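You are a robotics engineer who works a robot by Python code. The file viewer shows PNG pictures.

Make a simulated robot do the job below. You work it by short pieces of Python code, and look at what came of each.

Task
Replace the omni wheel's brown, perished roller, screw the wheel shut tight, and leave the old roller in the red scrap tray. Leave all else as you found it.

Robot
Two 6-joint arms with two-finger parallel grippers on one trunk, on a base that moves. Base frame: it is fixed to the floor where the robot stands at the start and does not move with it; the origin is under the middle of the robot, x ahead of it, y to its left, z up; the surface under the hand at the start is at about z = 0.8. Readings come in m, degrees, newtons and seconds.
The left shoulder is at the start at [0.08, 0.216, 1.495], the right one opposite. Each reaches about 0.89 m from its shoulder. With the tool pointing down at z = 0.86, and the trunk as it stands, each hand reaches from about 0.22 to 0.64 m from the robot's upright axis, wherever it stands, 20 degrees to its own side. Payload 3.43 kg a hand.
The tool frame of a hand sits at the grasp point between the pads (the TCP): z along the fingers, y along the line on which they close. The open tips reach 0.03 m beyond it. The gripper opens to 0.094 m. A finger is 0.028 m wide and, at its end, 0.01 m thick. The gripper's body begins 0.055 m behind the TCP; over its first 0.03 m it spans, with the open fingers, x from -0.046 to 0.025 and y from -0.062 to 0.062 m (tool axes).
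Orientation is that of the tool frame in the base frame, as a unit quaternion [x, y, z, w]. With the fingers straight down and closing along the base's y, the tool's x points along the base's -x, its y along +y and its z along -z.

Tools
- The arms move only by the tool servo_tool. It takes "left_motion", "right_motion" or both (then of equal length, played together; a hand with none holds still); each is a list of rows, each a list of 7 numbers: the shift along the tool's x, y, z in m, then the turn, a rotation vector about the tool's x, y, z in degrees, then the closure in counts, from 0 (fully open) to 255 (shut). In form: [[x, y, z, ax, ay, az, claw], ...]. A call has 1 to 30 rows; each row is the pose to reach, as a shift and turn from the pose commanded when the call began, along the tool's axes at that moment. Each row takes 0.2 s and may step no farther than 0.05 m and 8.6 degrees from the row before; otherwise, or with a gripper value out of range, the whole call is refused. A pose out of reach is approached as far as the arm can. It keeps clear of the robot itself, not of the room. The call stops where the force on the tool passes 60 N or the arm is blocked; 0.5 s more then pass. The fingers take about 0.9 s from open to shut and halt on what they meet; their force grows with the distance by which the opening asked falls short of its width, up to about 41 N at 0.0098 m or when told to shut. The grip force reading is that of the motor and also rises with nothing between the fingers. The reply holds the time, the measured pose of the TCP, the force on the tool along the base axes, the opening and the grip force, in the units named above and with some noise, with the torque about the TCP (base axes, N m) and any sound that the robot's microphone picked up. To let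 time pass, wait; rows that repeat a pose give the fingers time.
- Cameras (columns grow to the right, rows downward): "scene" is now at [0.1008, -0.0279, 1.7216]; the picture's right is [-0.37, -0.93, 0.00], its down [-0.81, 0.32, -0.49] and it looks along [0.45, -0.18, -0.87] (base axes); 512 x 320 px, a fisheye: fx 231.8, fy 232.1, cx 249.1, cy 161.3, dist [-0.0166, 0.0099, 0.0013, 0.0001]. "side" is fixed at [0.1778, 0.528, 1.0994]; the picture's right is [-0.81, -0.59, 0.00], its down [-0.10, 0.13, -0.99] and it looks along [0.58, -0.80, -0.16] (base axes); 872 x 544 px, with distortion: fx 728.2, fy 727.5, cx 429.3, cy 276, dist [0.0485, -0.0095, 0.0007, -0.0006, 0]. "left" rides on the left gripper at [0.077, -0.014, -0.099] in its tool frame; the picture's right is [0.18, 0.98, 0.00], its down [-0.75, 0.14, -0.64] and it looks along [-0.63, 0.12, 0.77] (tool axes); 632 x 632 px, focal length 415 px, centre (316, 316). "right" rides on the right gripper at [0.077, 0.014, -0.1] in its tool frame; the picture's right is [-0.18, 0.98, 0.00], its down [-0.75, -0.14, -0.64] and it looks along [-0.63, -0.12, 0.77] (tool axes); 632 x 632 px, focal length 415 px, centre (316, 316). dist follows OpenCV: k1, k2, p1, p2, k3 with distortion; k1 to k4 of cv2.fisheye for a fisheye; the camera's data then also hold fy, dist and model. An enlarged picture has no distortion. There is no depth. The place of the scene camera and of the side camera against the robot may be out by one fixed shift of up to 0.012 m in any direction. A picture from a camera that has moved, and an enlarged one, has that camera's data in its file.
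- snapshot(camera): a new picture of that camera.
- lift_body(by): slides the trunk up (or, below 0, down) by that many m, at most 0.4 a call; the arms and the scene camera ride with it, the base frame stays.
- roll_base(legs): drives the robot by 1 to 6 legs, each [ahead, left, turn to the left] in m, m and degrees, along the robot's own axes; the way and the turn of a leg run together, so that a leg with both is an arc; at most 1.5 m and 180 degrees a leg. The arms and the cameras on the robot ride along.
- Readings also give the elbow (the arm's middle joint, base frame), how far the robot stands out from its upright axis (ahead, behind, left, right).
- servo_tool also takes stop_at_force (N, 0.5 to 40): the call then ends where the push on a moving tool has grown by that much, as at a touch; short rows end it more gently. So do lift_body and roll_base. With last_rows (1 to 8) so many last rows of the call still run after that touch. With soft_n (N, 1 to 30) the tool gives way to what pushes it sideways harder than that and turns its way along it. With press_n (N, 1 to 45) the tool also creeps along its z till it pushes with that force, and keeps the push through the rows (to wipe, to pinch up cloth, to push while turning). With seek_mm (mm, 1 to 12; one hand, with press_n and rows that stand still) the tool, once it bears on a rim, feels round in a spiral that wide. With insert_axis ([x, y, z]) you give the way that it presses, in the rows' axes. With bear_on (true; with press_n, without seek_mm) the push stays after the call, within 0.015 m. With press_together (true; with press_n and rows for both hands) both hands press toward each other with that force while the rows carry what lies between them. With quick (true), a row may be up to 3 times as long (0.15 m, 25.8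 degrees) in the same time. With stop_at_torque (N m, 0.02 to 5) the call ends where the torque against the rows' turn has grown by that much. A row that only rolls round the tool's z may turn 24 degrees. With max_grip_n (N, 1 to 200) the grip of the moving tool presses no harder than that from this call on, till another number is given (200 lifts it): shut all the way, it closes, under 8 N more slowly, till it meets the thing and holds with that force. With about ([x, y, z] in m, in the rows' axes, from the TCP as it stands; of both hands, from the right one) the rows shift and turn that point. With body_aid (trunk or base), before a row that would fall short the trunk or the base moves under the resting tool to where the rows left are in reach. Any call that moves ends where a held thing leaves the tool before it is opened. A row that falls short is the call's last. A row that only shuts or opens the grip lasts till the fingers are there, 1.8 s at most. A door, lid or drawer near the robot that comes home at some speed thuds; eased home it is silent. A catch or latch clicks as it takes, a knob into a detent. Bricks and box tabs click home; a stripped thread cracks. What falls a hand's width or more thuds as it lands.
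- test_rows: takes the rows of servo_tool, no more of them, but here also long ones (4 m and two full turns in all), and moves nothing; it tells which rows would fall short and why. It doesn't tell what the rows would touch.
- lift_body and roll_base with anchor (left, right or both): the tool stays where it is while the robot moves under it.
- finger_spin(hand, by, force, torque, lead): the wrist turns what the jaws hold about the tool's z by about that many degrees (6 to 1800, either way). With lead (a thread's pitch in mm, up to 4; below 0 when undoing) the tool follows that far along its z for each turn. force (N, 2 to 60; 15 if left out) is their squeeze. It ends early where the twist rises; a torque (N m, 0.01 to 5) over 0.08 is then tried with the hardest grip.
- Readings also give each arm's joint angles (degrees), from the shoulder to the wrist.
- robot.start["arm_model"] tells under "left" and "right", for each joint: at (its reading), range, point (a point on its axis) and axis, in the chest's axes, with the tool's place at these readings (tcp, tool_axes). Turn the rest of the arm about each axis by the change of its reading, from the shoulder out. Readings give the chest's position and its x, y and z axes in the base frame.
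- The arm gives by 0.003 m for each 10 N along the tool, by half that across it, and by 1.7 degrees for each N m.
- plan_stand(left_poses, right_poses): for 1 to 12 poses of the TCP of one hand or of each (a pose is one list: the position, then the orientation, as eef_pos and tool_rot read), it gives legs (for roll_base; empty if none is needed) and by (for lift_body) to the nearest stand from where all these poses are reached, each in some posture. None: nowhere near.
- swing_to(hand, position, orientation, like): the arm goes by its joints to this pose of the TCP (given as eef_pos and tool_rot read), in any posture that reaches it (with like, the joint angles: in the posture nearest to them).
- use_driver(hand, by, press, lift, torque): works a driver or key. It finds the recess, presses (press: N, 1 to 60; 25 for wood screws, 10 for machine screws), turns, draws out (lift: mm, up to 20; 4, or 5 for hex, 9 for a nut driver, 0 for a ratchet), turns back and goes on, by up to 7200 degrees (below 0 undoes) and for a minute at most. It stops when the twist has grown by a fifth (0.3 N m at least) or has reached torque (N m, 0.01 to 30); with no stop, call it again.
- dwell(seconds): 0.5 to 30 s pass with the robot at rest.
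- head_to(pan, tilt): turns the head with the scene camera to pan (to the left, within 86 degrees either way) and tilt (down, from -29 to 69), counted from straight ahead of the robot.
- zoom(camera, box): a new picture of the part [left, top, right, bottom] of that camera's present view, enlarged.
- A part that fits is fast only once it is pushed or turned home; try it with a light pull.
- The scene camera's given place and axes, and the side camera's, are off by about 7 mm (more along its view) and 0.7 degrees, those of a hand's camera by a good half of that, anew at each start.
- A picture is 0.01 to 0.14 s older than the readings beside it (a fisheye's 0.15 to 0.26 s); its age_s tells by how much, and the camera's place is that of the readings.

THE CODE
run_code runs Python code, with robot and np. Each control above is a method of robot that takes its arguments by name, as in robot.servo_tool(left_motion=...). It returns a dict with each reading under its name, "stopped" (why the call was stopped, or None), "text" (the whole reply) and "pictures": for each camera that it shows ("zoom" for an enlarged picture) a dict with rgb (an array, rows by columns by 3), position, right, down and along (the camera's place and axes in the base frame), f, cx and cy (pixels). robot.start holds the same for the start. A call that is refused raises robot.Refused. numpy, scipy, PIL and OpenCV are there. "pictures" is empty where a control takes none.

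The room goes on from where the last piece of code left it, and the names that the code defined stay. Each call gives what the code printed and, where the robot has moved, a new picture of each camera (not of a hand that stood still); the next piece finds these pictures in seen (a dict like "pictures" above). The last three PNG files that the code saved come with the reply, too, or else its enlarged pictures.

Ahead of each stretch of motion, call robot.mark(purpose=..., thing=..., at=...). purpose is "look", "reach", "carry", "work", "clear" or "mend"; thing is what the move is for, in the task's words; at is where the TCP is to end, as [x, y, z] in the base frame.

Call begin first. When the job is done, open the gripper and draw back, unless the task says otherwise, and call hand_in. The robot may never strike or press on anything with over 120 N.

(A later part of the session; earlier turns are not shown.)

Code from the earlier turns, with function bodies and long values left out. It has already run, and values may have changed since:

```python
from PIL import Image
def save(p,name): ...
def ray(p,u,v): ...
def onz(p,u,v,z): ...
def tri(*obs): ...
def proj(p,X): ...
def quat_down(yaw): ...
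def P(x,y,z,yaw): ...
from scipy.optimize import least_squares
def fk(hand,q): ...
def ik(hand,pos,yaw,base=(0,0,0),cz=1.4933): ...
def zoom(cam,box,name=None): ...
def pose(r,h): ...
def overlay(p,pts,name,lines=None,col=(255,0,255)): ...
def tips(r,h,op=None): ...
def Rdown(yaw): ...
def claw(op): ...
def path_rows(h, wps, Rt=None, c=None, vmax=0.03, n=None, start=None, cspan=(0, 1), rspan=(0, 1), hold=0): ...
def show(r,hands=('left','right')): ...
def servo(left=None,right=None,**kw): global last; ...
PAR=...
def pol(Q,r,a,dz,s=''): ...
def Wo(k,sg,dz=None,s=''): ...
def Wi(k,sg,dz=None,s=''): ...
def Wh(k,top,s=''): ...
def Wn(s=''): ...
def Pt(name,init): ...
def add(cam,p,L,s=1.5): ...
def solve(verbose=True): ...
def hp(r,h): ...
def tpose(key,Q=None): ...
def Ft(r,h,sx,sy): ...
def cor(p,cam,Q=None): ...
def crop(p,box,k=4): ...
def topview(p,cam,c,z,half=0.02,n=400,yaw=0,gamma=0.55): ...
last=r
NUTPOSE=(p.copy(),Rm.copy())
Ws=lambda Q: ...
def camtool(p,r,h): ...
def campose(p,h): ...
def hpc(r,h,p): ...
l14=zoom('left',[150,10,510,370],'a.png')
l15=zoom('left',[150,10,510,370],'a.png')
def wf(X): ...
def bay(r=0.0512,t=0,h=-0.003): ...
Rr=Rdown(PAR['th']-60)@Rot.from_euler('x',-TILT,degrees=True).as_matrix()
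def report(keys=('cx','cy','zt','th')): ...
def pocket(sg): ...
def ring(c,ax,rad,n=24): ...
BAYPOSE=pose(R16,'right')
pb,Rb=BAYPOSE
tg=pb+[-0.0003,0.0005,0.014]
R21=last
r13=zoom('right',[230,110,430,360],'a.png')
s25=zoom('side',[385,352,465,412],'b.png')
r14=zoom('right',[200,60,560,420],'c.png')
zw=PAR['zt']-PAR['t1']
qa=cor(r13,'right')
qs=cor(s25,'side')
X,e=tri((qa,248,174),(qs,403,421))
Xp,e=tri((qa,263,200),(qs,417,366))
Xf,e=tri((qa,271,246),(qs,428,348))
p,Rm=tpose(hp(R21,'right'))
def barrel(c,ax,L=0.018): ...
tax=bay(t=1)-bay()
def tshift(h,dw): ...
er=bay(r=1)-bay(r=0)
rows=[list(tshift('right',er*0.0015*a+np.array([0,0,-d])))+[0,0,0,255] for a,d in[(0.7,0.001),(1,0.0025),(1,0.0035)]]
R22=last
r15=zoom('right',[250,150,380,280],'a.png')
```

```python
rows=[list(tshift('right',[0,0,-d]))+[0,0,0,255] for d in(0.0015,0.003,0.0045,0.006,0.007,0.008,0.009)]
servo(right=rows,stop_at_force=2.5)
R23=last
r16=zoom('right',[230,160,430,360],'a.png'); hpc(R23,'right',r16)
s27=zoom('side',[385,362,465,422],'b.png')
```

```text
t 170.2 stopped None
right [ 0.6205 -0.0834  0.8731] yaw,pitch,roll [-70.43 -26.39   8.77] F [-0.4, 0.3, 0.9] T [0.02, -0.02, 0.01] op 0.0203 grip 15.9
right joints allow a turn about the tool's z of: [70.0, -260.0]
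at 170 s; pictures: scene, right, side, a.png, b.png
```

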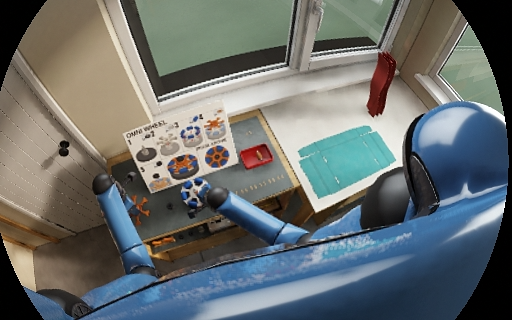

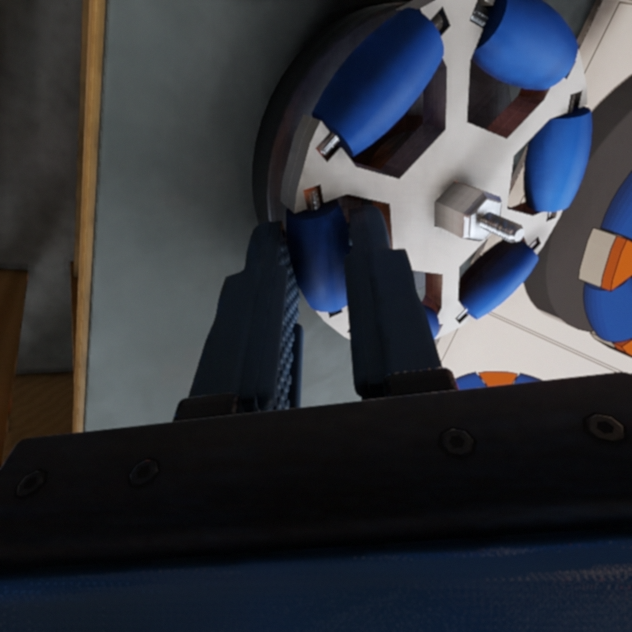

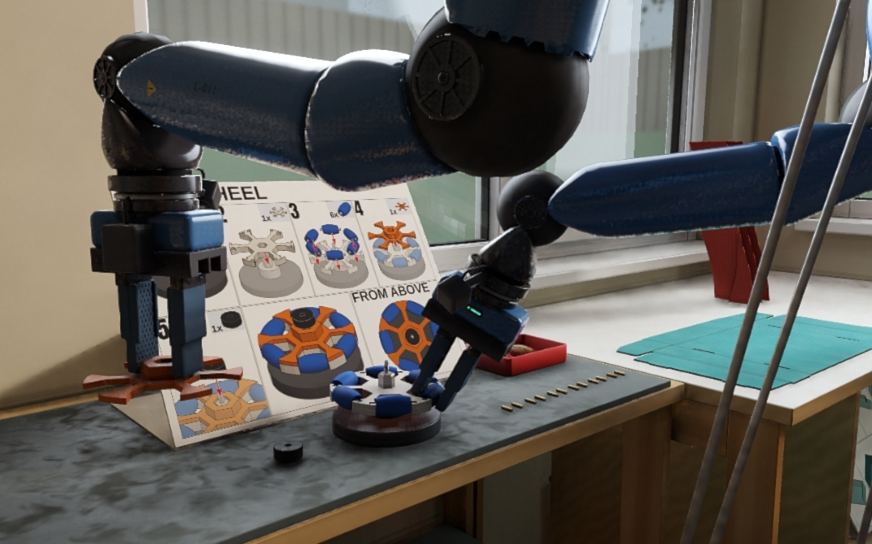

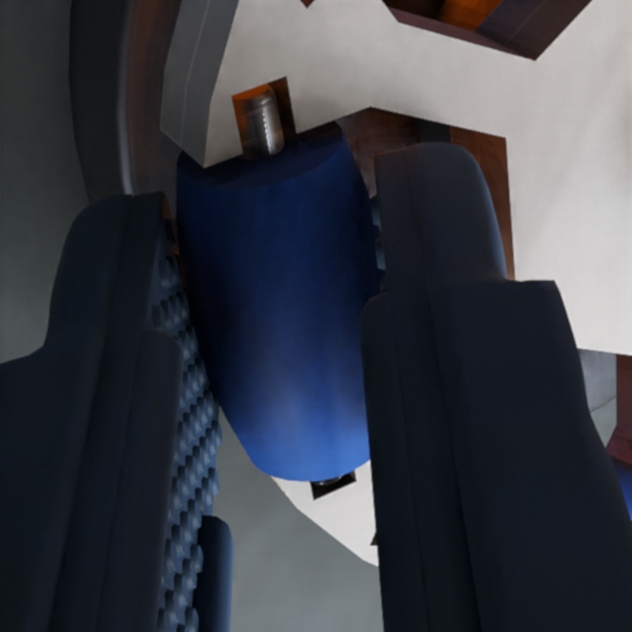

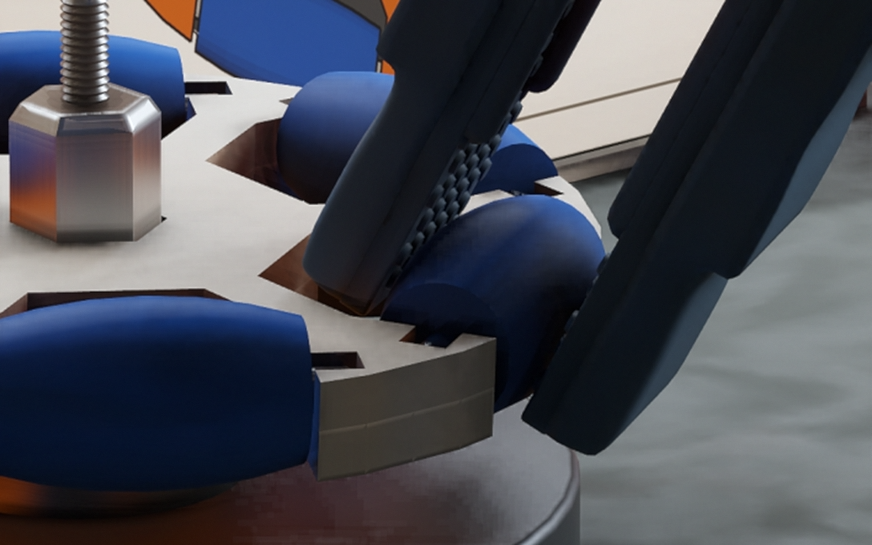

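```python
robot.mark(purpose='clear',thing="the new blue roller",at=[0.60,-0.09,0.915])
up=list(tshift('right',[0,0,0.0012]))
c=claw(0.031)
rows=[up+[0,0,0,255],up+[0,0,0,c],up+[0,0,0,c]]
rows+=[list(np.array(up)+[0,0,-d])+[0,0,0,c] for d in (0.004,0.013,0.025,0.034,0.038)]
servo(right=rows)
R24=last
r17=zoom('right',[200,0,560,360],'a.png'); hpc(R24,'right',r17)
s28=zoom('side',[322,345,452,426],'b.png')
```

```text
t 172.6 stopped None
right [ 0.602  -0.0876  0.9058] yaw,pitch,roll [-70.43 -26.39   8.77] F [0.1, 0.1, -0.1] T [0.01, 0.01, -0.01] op 0.0315 grip 0.1
right joints allow a turn about the tool's z of: [70.0, -260.0]
at 173 s; pictures: scene, right, side, a.png, b.png
```

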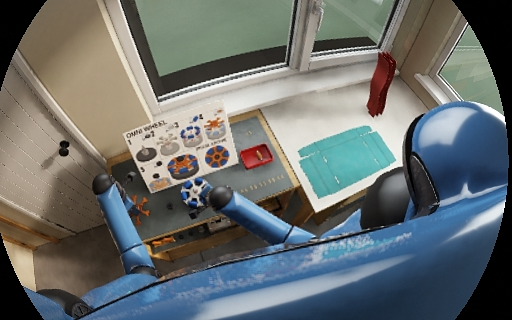

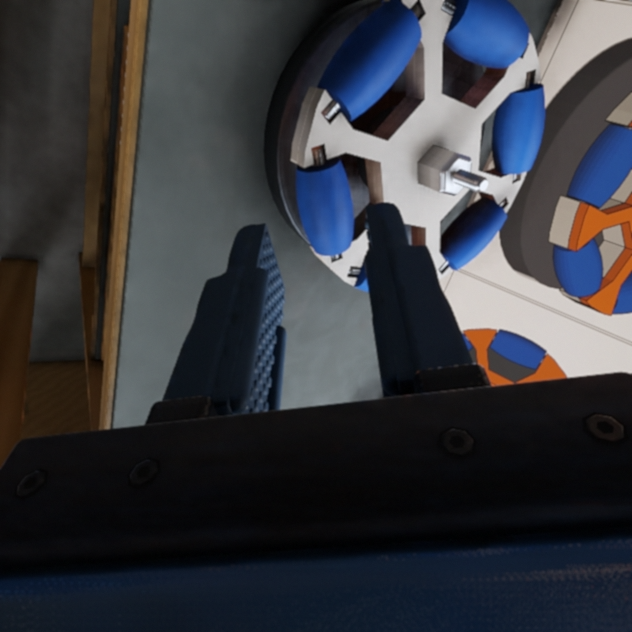

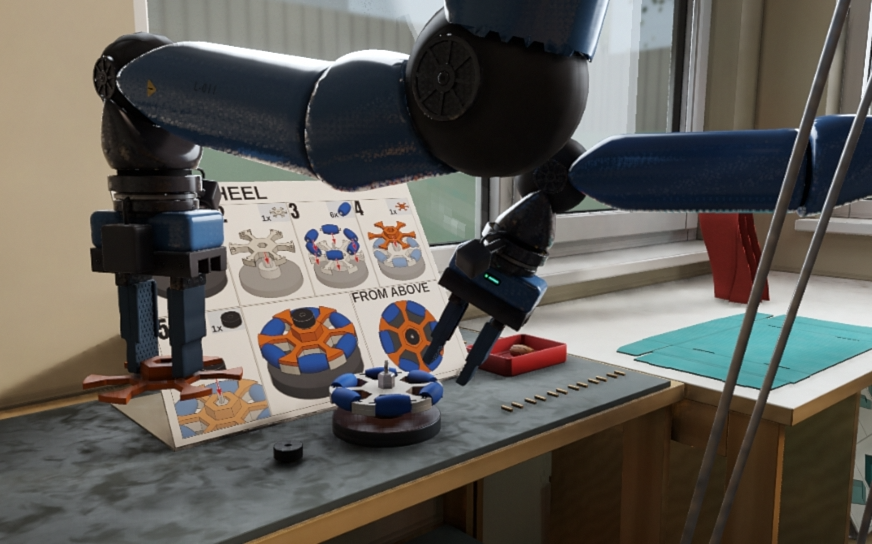

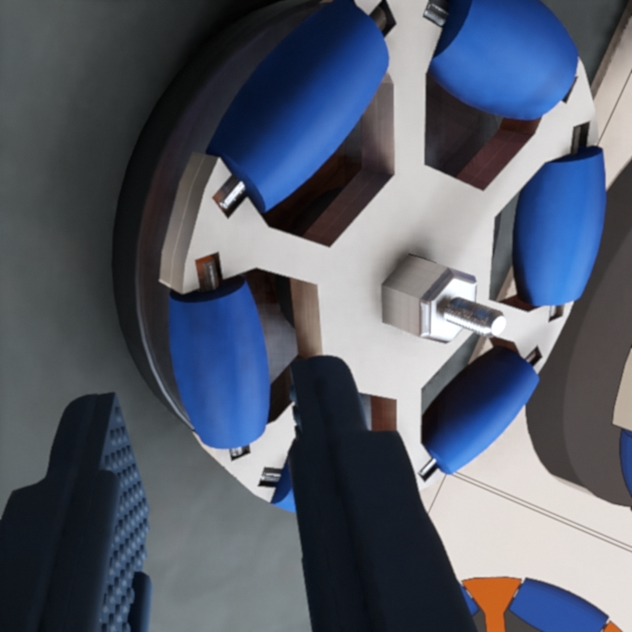

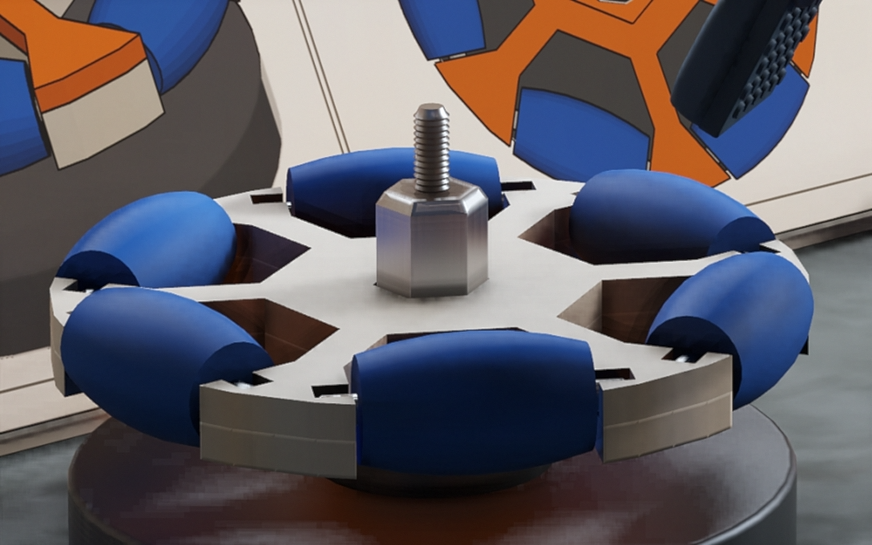

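```python
pl,Rl=pose(last,'left'); pr,_=pose(last,'right')
tgL=np.array([0.6815,-0.0635,0.930])
rowsR=path_rows('right',[pr+[-0.025,-0.02,0.05],[0.54,-0.37,0.97]],Rdown(-13),c=0,n=14,hold=2)
rowsL=[[0,0,0,0,0,0,255]]*2+path_rows('left',[tgL+[0,0.005,0.025],tgL],Rdown(107.2),n=13,hold=1)
robot.mark(purpose='carry',thing="the wheel's orange top plate",at=[0.6815,-0.0635,0.892])
servo(left=rowsL,right=rowsR)
R25=last
l17=zoom('left',[150,10,510,370],'a.png'); hpc(R25,'left',l17)
s29=zoom('side',[322,325,452,426],'b.png')
```

```text
t 176.0 stopped None
left [ 0.6806 -0.0639  0.9303] yaw,pitch,roll [107.31   0.16  -0.02] F [0.1, 0.9, 0.0] T [0.0, 0.02, 0.0] op 0.0332 grip 22.9
right [ 0.5411 -0.3708  0.9703] yaw,pitch,roll [-13.21  -0.35   0.07] F [0.3, 0.3, -0.9] T [0.0, 0.0, 0.0] op 0.094 grip 0.1
left joints allow a turn about the tool's z of: [310.0, -30.0]
right joints allow a turn about the tool's z of: [180.0, -160.0]
at 176 s; pictures: scene, right, left, side, a.png, b.png
```

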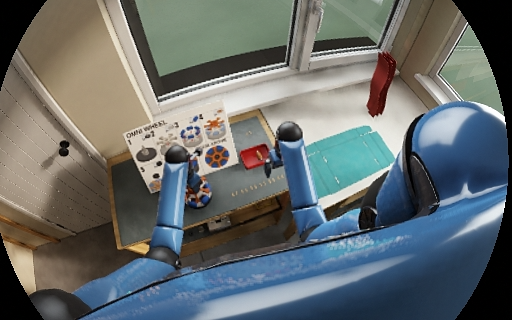

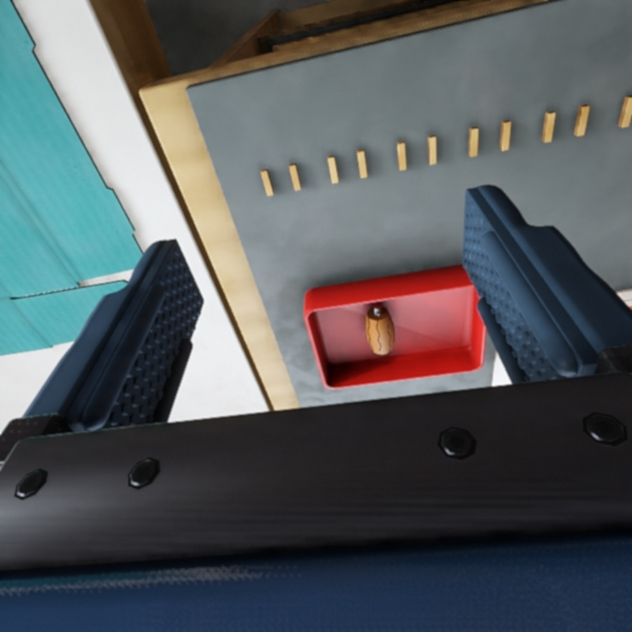

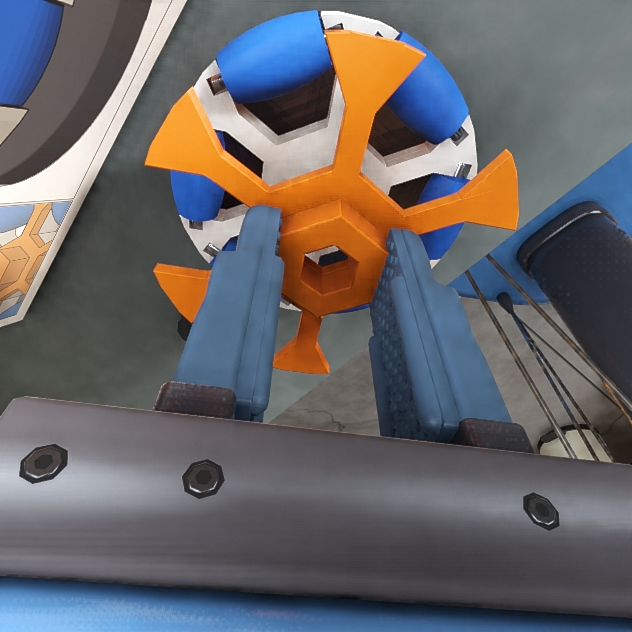

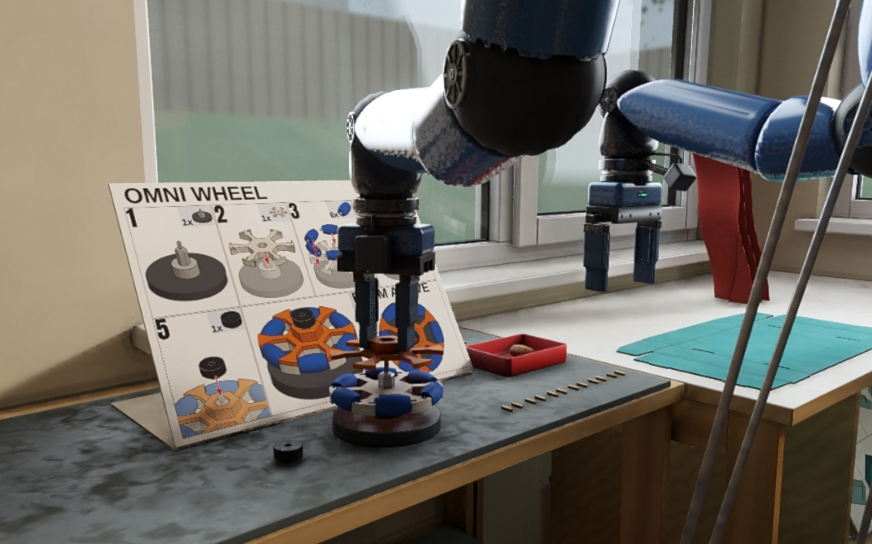

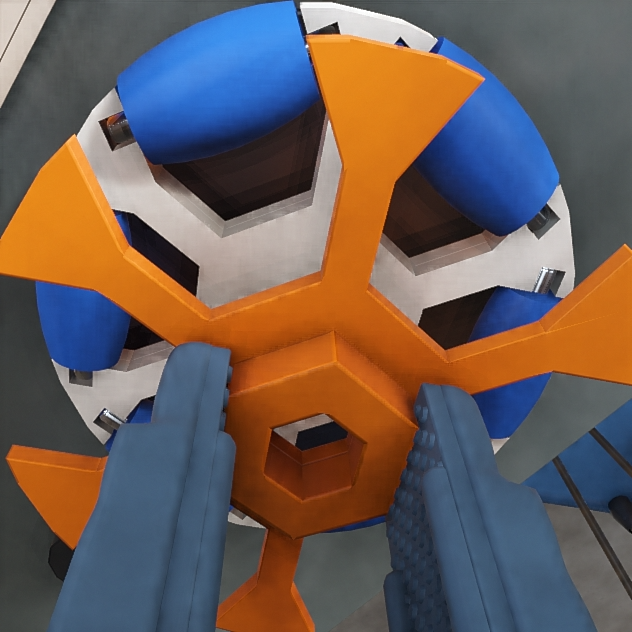

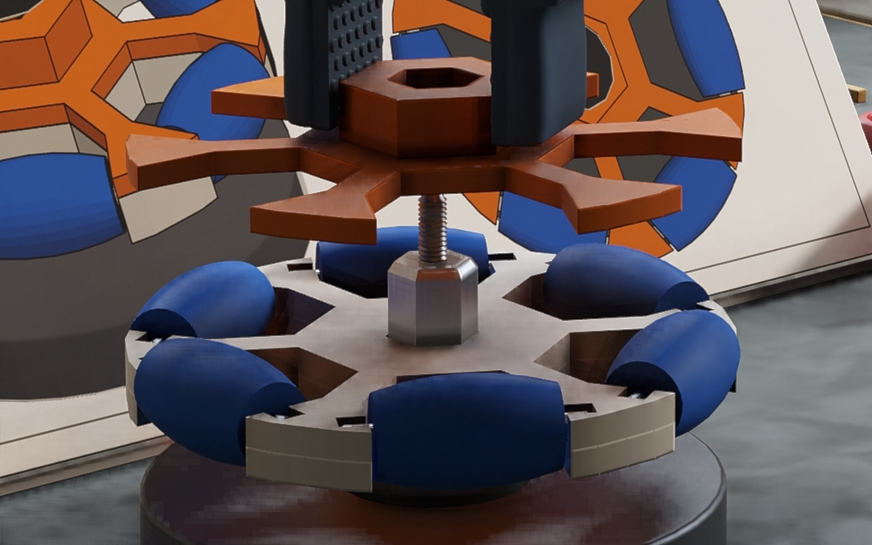

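```python
def fit_cam_offset(p,cam,L,z):
    # back-project corners of known polar place on plane z; fit centre, angle and height
    q=cor(p,cam)
    def f(x):
        out=[]
        for (r,a),u,v in L:
            aa=np.radians(x[2]+a);out+=list(proj(q,[x[0]+r*np.cos(aa),x[1]+r*np.sin(aa),x[3]])-[u,v])
        return out
    r=least_squares(f,[PAR['cx'],PAR['cy'],PAR['th'],z],x_scale=[.001,.001,1,.001]);return r.x,np.sqrt(np.mean(r.fun**2))
Ro,al,Ri,be=PAR['Ro'],PAR['al'],PAR['Ri'],PAR['be']
O=lambda k,s:(Ro,60*k+s*al); I=lambda k,s:(Ri,60*k+s*be)
def PK(b,r,t): return (np.hypot(r,t),210+60*b+np.degrees(np.arctan2(t,r)))
orange=[(O(5,-1),484,80),(O(5,1),306,41),(O(0,-1),68,140),(O(0,1),-1,272),(O(1,-1),6,459),(I(5,-1),368,291),(I(5,1),322,283),(I(0,-1),209,320),(I(4,1),447,363),(O(2,-1),215,629)]
orange=[o for o in orange if 0<o[1]<631 and o[2]<625]
white17=[(I(0,-1),223,237),(I(5,1),311,204),(I(0,1),199,266),(I(4,1),414,275),(I(4,-1),422,308),(PK(2,.0547,.0246),98,122),(PK(2,.049,.0246),112,151),(PK(0,.049,.0246),543,267),(PK(0,.0547,.0246),566,271),(PK(1,.0547,-.0246),561,220),(PK(1,.049,-.0246),538,239)]
white15=[(I(0,-1),229,233),(I(5,1),315,200),(I(0,1),205,262),(I(4,1),418,269),(I(4,-1),425,302),(PK(2,.0547,.0246),107,122),(PK(2,.049,.0246),120,150),(PK(0,.049,.0246),542,260),(PK(0,.0547,.0246),565,263),(PK(1,.0547,-.0246),560,212),(PK(1,.049,-.0246),538,232)]
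for n,p,w in(('lift-off',l15,white15),('now',l17,white17)):
    a,ea=fit_cam_offset(p,'left',orange,0.90);b,eb=fit_cam_offset(p,'left',w,0.8545)
    print(n,'orange',a,ea,'white',b,eb,'diff',a-b)
```

```text
lift-off orange [  0.683   -0.0659 -12.5829   0.9005] 0.9425795210290543 white [  0.6832  -0.0667 -12.2874   0.8554] 0.6166289541060209 diff [-0.0001  0.0008 -0.2955  0.0451]
now orange [  0.6815  -0.0648 -12.6876   0.8971] 0.956255132179557 white [  0.6829  -0.0652 -12.9685   0.8561] 0.8530825768129032 diff [-0.0014  0.0004  0.2809  0.041 ]
at 176 s; pictures: none, as the robot has not moved
```

```python
rows=[list(tshift('left',[0.0012*a,-0.0002*a,-d]))+[0,0,0,255] for a,d in[(0.6,0.003),(1,0.008),(1,0.013),(1,0.017),(1,0.020),(1,0.023),(1,0.027),(1,0.031),(1,0.034),(1,0.036),(1,0.038),(1,0.0395),(1,0.041)]]
servo(left=rows,stop_at_force=4)
R26=last
l18=zoom('left',[150,10,510,370],'a.png'); hpc(R26,'left',l18)
s30=zoom('side',[322,335,452,416],'b.png')
```

```text
t 178.1 stopped stopped in row 8 (left hand): the force on the tool changed by as much as was asked; the commanded pose now lies on the row's line, as far along as the tool got
left [ 0.6824 -0.0638  0.9055] yaw,pitch,roll [107.31   0.18   0.14] F [-0.1, 0.6, -0.1] T [0.02, 0.01, 0.04] op 0.0332 grip 22.7
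left joints allow a turn about the tool's z of: [310.0, -30.0]
stopped in row 8 (left hand): the force on the tool changed by as much as was asked; the commanded pose now lies on the row's line, as far along as the tool got
at 178 s; pictures: scene, left, side, a.png, b.png
```

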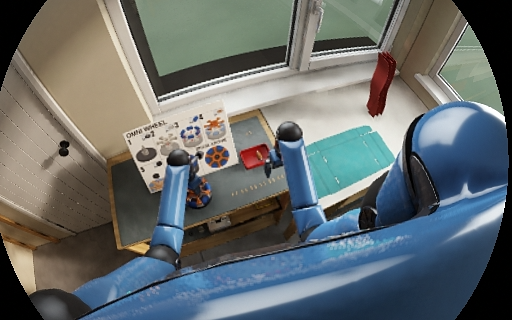

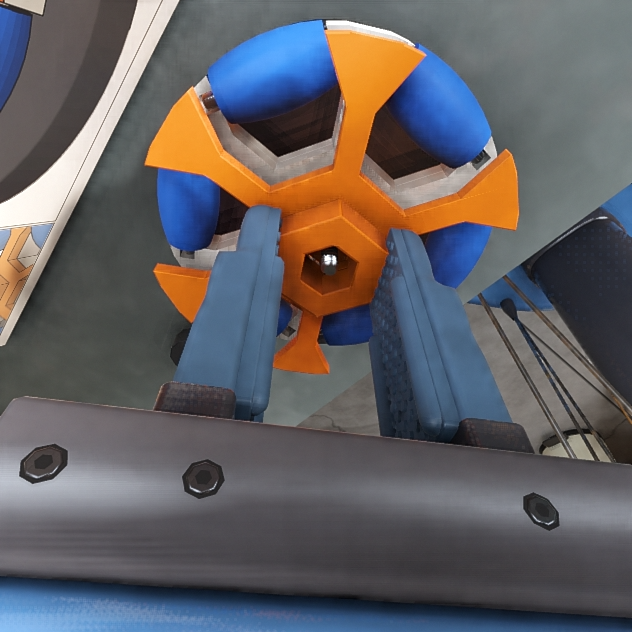

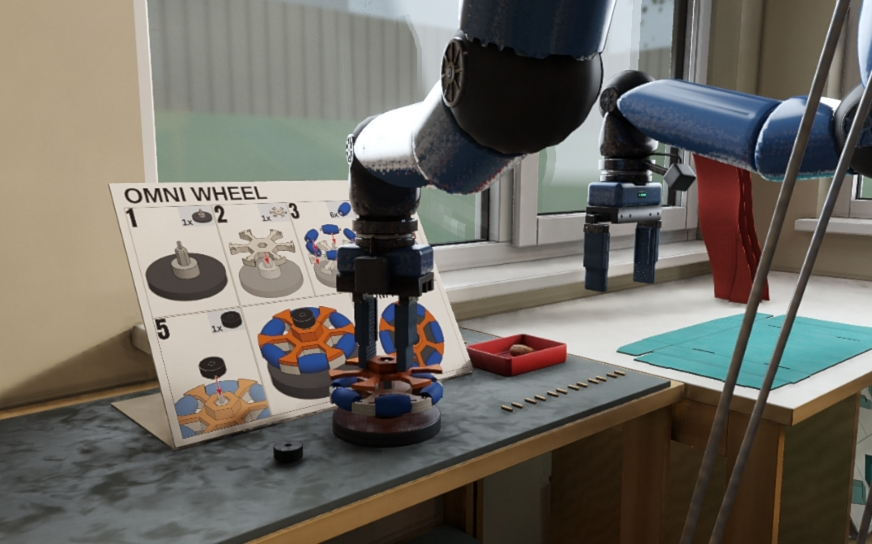

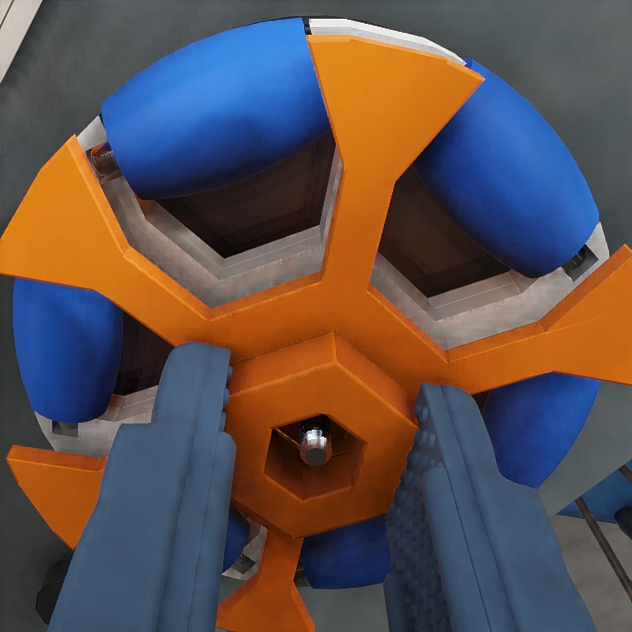

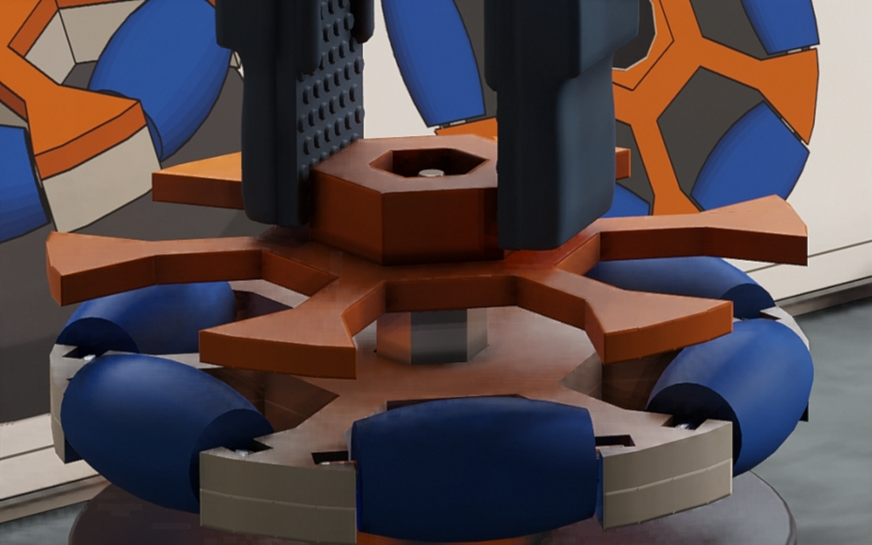

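```python
white18=[(I(0,-1),219,280),(I(5,1),321,248),(I(4,1),434,320),(PK(1,.0547,-.0246),598,261),(PK(1,.049,-.0246),574,281),(PK(3,.0547,.0246),52,435),(PK(3,.049,.0246),78,438)]
a,ea=fit_cam_offset(l18,'left',orange,0.87);b,eb=fit_cam_offset(l18,'left',white18,0.8545)
print('orange',a,ea,'white',b,eb,'diff',a-b)
qa=cor(l18,'left');qs=cor(s30,'side')
Xs,e=tri((qa,316,457),(qs,431,173));Xh,e2=tri((qa,315.5,456),(qs,427.5,163))
print(Xs,e,Xh,e2)
# hole top corners in the hand picture
hole=np.array([onz(qa,u,v,a[3]+PAR['zh']) for u,v in[(272,429),(326,413),(366,441),(356,485),(303,500),(264,473)]]);print('hole centre',hole.mean(0),'R',np.linalg.norm(hole-hole.mean(0),axis=1))
print('stud at its height',onz(qa,316,457,b[3]+PAR['t1']+PAR['zs']), b[3]+PAR['t1']+PAR['zs'])
Image.fromarray(np.hstack([np.asarray(crop(p,(250,400,380,520),4)) for p in (l14,l18)])).save('a.png')
```

```text
orange [  0.684   -0.0646 -12.5732   0.8737] 0.9771853364377463 white [  0.6837  -0.0646 -12.8334   0.8551] 1.0953550904289764 diff [0.0003 0.     0.2602 0.0186]
[ 0.6829 -0.0648  0.8842] [0.0004, 0.0004] [ 0.6838 -0.0655  0.8856] [0.0001, 0.0001]
hole centre [ 0.6838 -0.065   0.8856] R [0.0097 0.0095 0.0098 0.0099 0.0098 0.0098]
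stud at its height [ 0.6833 -0.0646  0.8844] 0.8844398746896185
at 178 s; pictures: a.png
```

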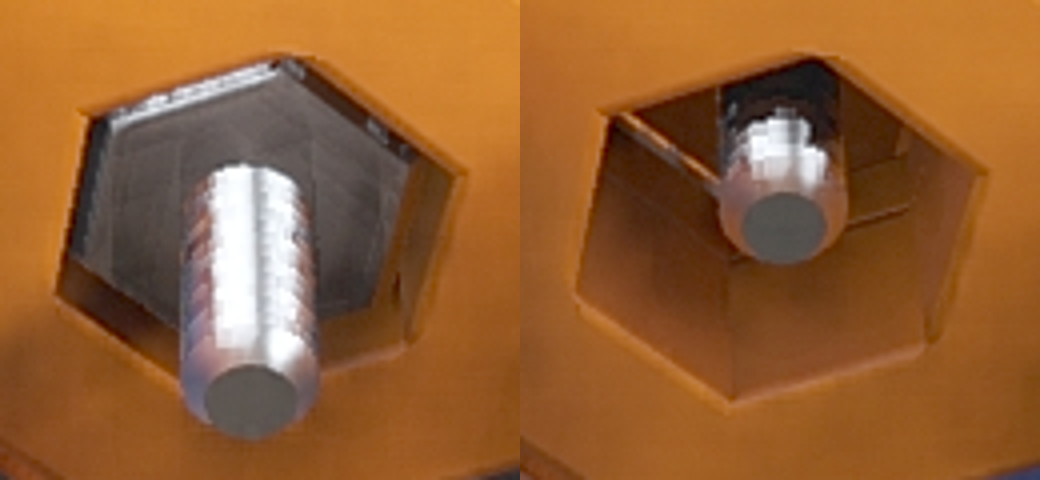

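```python
rows=[list(tshift('left',[-0.0007*a,-0.0001*a,-d]))+[0,0,0,255] for a,d in[(1,0.0),(1,0.001),(1,0.003),(1,0.006),(1,0.009),(1,0.012),(1,0.0135),(1,0.015),(1,0.0165),(1,0.018)]]
servo(left=rows,stop_at_force=6)
R27=last
l19=zoom('left',[150,10,510,370],'a.png'); hpc(R27,'left',l19)
s31=zoom('side',[322,335,452,416],'b.png')
```

```text
t 180.7 stopped stopped in row 10 (left hand): the force on the tool changed by as much as was asked; the commanded pose now lies on the row's line, as far along as the tool got
left [ 0.6813 -0.0639  0.8924] yaw,pitch,roll [107.31   0.16  -0.02] F [-0.7, -0.1, 1.1] T [0.02, 0.06, 0.02] op 0.0332 grip 22.6
left joints allow a turn about the tool's z of: [310.0, -30.0]
stopped in row 10 (left hand): the force on the tool changed by as much as was asked; the commanded pose now lies on the row's line, as far along as the tool got
at 181 s; pictures: scene, left, side, a.png, b.png
```

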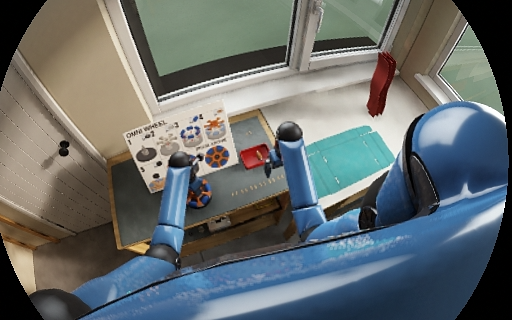

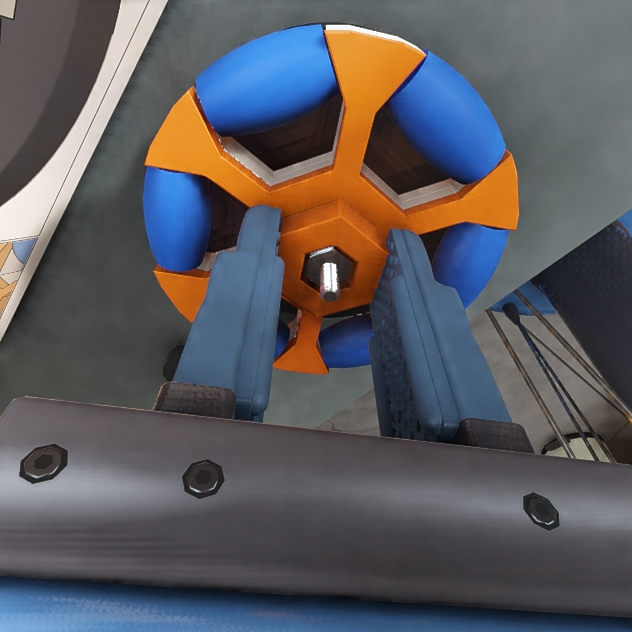

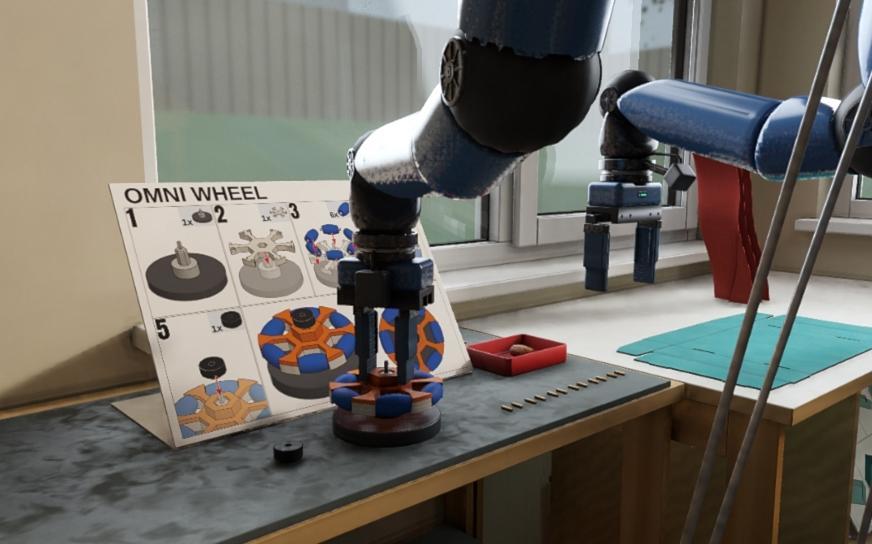

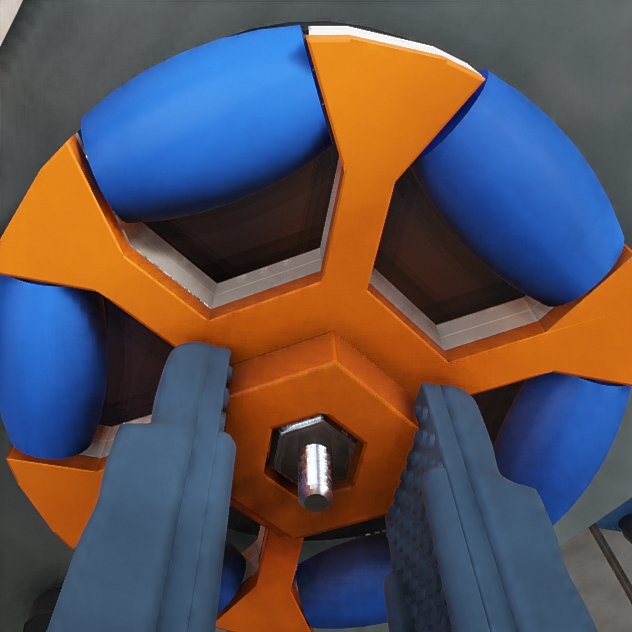

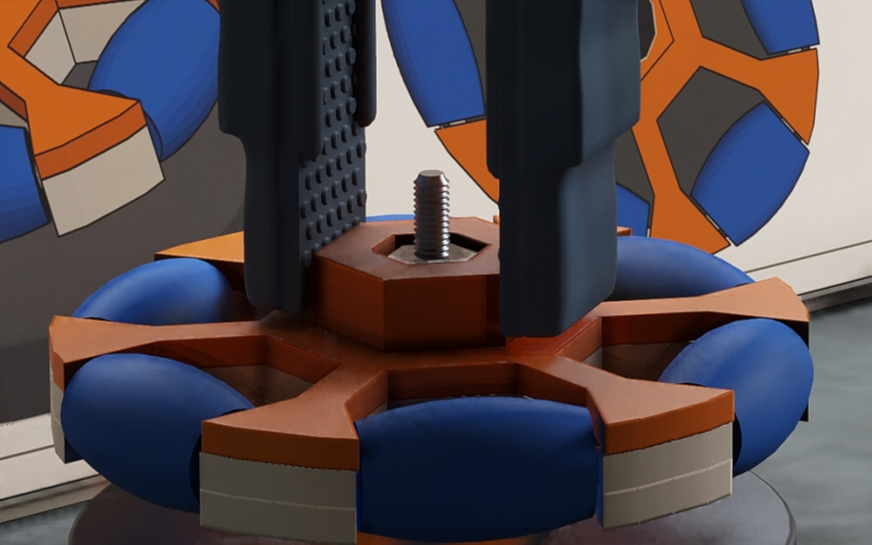

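```python
p,Rm=pose(last,'left')
robot.mark(purpose='clear',thing="the wheel's orange top plate",at=[0.6813,-0.0639,0.93])
servo(left=[[0,0,0,0,0,0,claw(0.046)]])
pn,Rn=NUTPOSE
robot.mark(purpose='reach',thing="the wheel's nut",at=[float(x) for x in pn])
servo(left=path_rows('left',[p+[0,0,0.055],[pn[0],pn[1],0.945],pn+[0,0,0.017]],Rdown(108),start=(p,Rm),hold=1))
R28=last
l20=zoom('left',[220,160,440,380],'a.png'); hpc(R28,'left',l20)
s32=zoom('side',[230,380,350,470],'b.png')
s33=zoom('side',[322,335,452,416],'c.png')
```

```text
t 181.4 stopped None
left [ 0.684  -0.0631  0.8915] yaw,pitch,roll [107.31   0.16  -0.02] F [0.0, -0.1, 0.3] T [-0.03, 0.01, 0.0] op 0.0463 grip 0.0
left joints allow a turn about the tool's z of: [310.0, -30.0]
t 184.4 stopped None
left [0.7013 0.0659 0.8618] yaw,pitch,roll [107.82  -0.3    0.21] F [-1.0, 0.2, 0.0] T [-0.05, 0.03, 0.02] op 0.0463 grip 0.1
left joints allow a turn about the tool's z of: [290.0, -40.0]
at 184 s; pictures: scene, left, side, a.png, b.png, c.png
```

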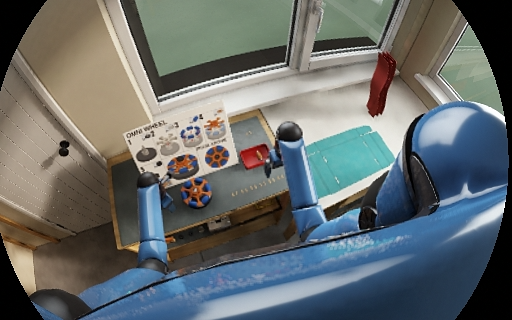

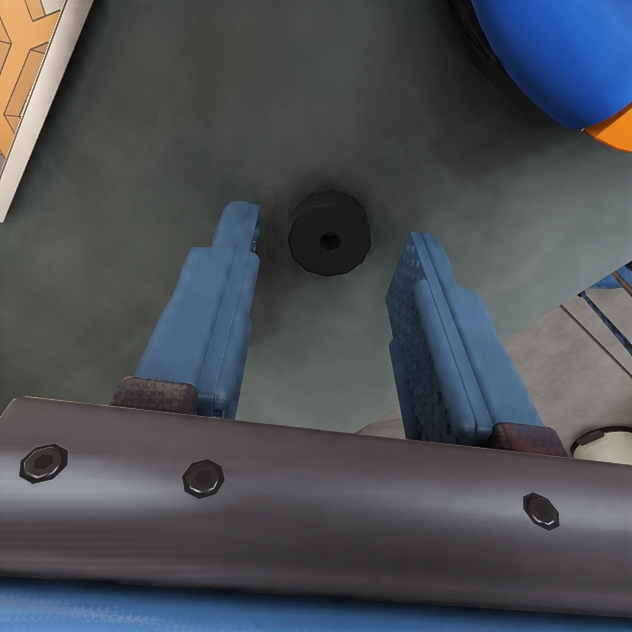

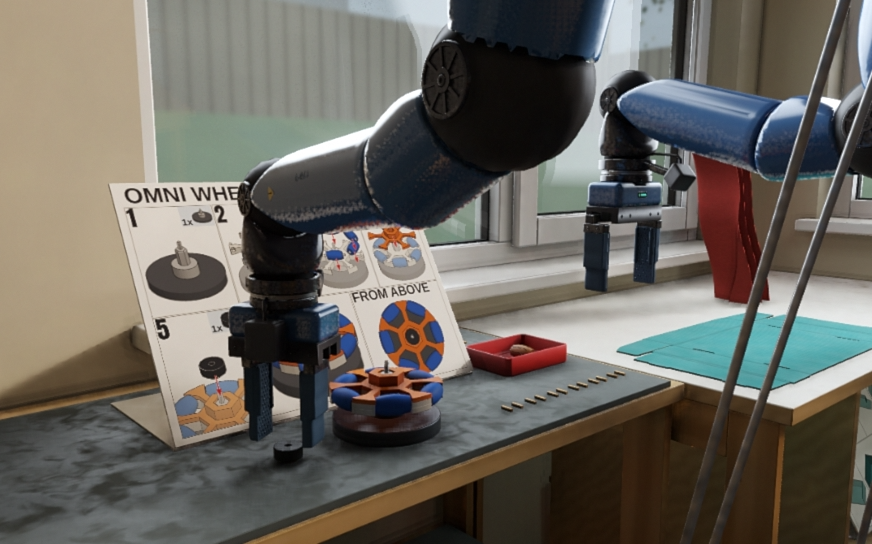

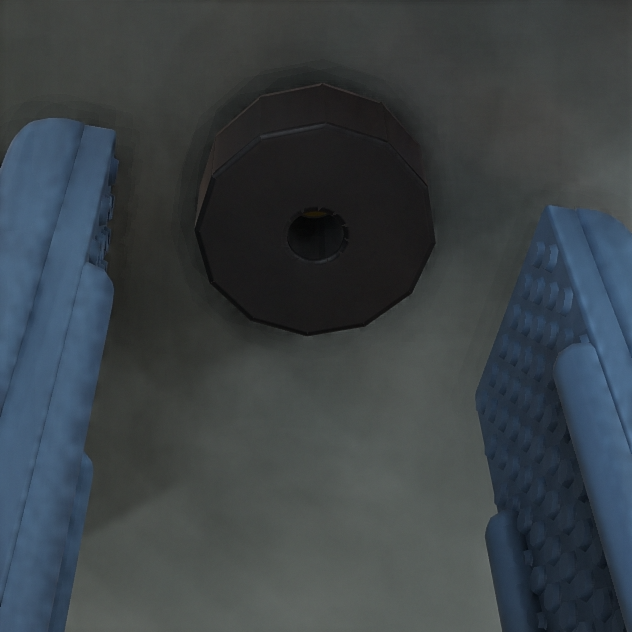

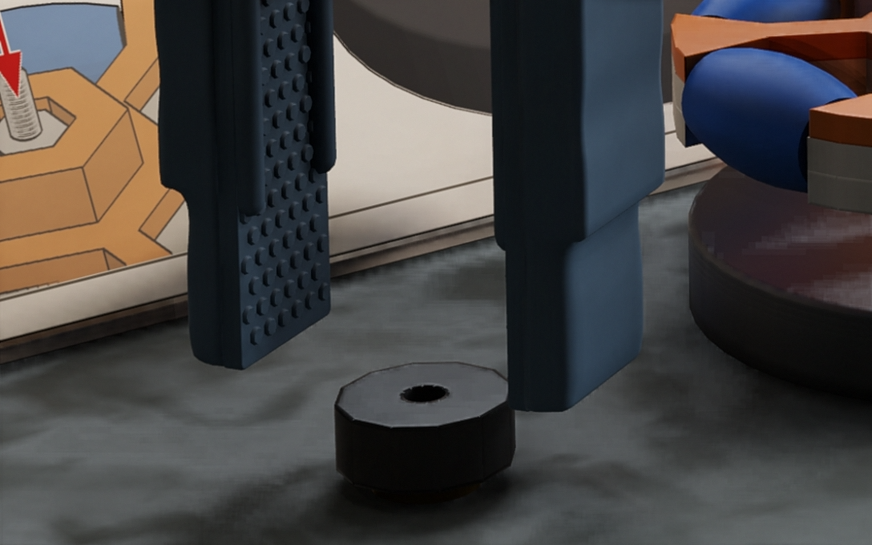

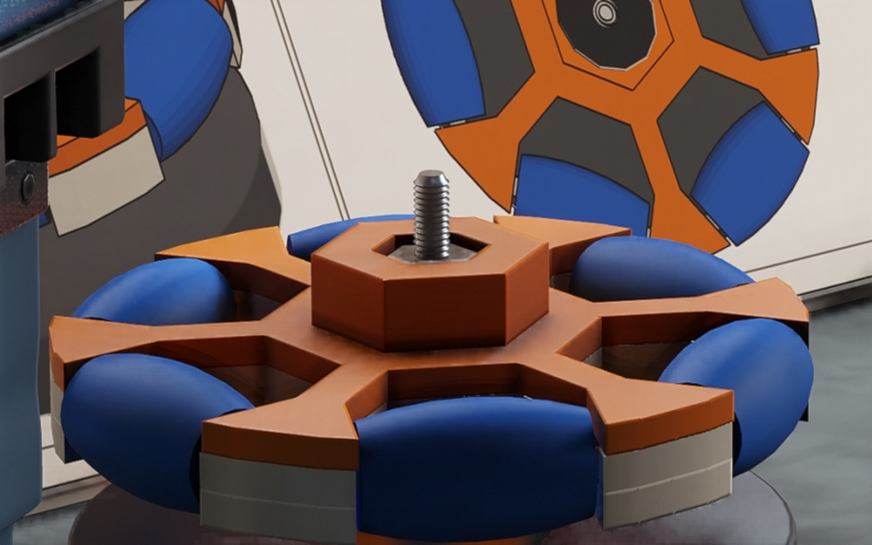

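```python
nutT=Pt('nutT',[0.70,0.064,0.823])
add('left',l20,[(nutT,317,233),(Ft(R28,'left',1,-1),116,129),(Ft(R28,'left',1,1),549,205),(Ft(R28,'left',-1,1),475,402)],3)
add('side',s32,[(nutT,425,393),(Ft(R28,'left',-1,-1),242,369),(Ft(R28,'left',1,-1),331,313),(Ft(R28,'left',-1,1),509,408)],3)
solve(False);report()
p,Rm=tpose(hp(R28,'left'));nt=Rm.T@(nutT(PAR)-p);print('nut top in tool',nt,nutT(PAR))
qa=cor(l20,'left')
X=np.array([Rm.T@(onz(qa,u,v,nutT(PAR)[2]-0.0004)-p) for u,v in[(195,228),(214,281),(254,320),(308,335),(365,326),(412,293),(436,243),(427,187)]])-nt
print(np.degrees(np.arctan2(X[:,0],X[:,1]))%30,np.linalg.norm(X[:,:2],axis=1))
```

```text
{'cx': 0.6817, 'cy': -0.0643, 'zt': 0.8596, 'th': -12.4374}
nut top in tool [0.0019 0.0005 0.0362] [0.7028 0.0615 0.8235]
[8.9024 9.8285 9.7762 7.8393 6.1461 5.1384 4.6595 5.5129] [0.0145 0.0143 0.0149 0.0151 0.0151 0.0149 0.0146 0.0141]
at 184 s; pictures: none, as the robot has not moved
```

```python
rows=[[0.0018*min(1,1.4*u),0.0005*min(1,1.4*u),0.0174*u,0,0,7.8*min(1,1.2*u),claw(0.046-0.008*u)] for u in (0.25,0.65,0.92,1)]
rows+=[rows[-1][:6]+[255]]*2
servo(left=rows,max_grip_n=20)
R29=last
l21=zoom('left',[220,160,440,380],'a.png'); hpc(R29,'left',l21)
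s34=zoom('side',[230,380,350,470],'b.png')
```

```text
t 186.4 stopped None
left [0.6997 0.0632 0.8405] yaw,pitch,roll [100.3   -0.41  -0.04] F [-0.2, 1.3, 0.3] T [-0.01, 0.05, -0.01] op 0.0269 grip 20.4
left joints allow a turn about the tool's z of: [290.0, -50.0]
at 186 s; pictures: scene, left, side, a.png, b.png
```

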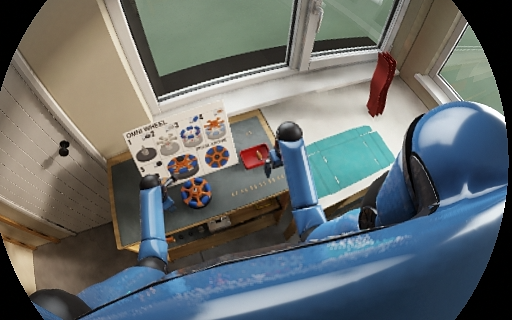

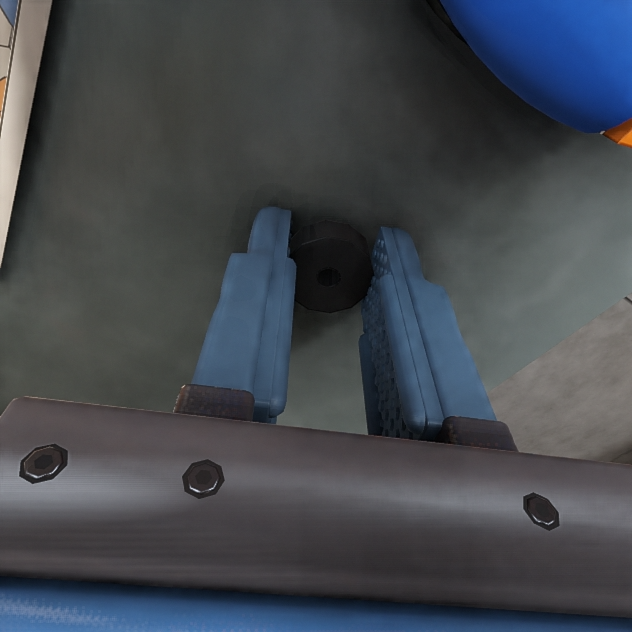

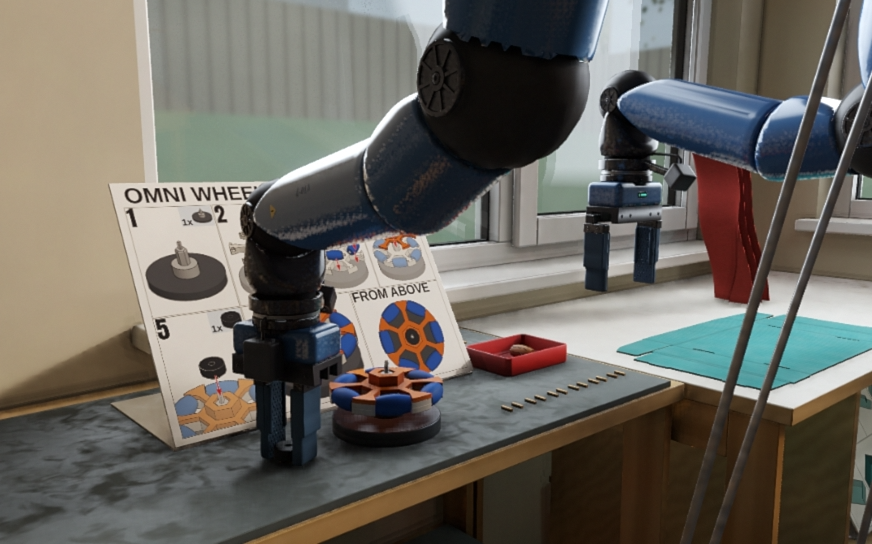

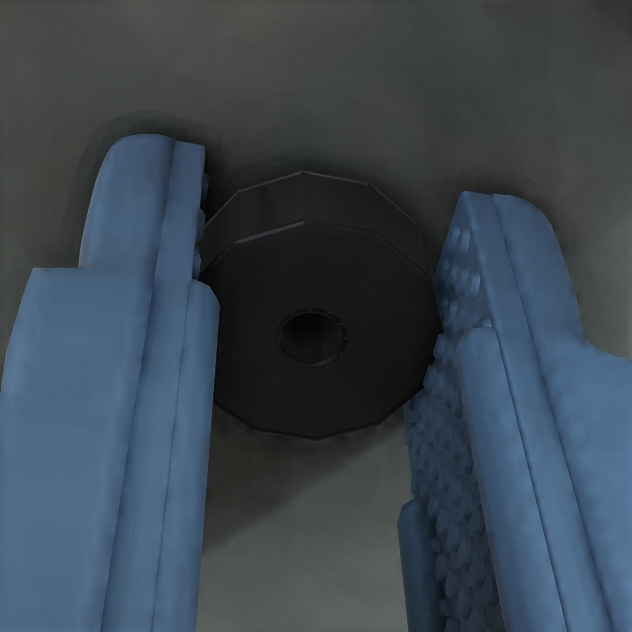

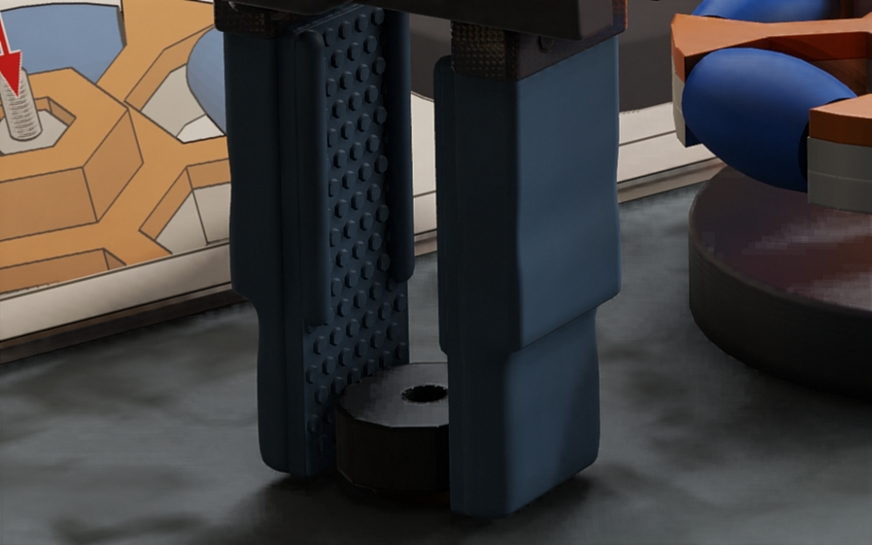

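```python
add('left',l21,[(nutT,311,337),(Ft(R29,'left',1,-1),205,146),(Ft(R29,'left',1,1),465,191)],3)
add('side',s34,[(Ft(R29,'left',-1,-1),305,473),(Ft(R29,'left',-1,1),451,513)],3)
solve(False)
p,Rm=tpose(hp(R29,'left'));NT=Rm.T@(nutT(PAR)-p);print('nut top in tool',NT)
p,Rm=pose(last,'left')
tg=np.array([0.6812,-0.0638,0.9215])
robot.mark(purpose='carry',thing="the wheel's nut",at=[0.6812,-0.0638,0.91])
servo(left=path_rows('left',[p+[0,0,0.105],[tg[0],tg[1],0.95],tg],Rdown(100.3),hold=1))
R30=last
l22=zoom('left',[150,10,510,370],'a.png'); hpc(R30,'left',l22)
s35=zoom('side',[350,330,425,385],'b.png')
l23=zoom('left',[260,170,400,320],'c.png'); l23['key']=l22['key']
```

```text
nut top in tool [-0.0004 -0.0001  0.0177]
t 189.1 stopped None
left [ 0.683  -0.0634  0.9227] yaw,pitch,roll [100.3   0.   -0. ] F [0.2, -0.2, 0.2] T [0.02, -0.01, -0.01] op 0.0267 grip 19.9
left joints allow a turn about the tool's z of: [300.0, -30.0]
at 189 s; pictures: scene, left, side, a.png, b.png, c.png
```

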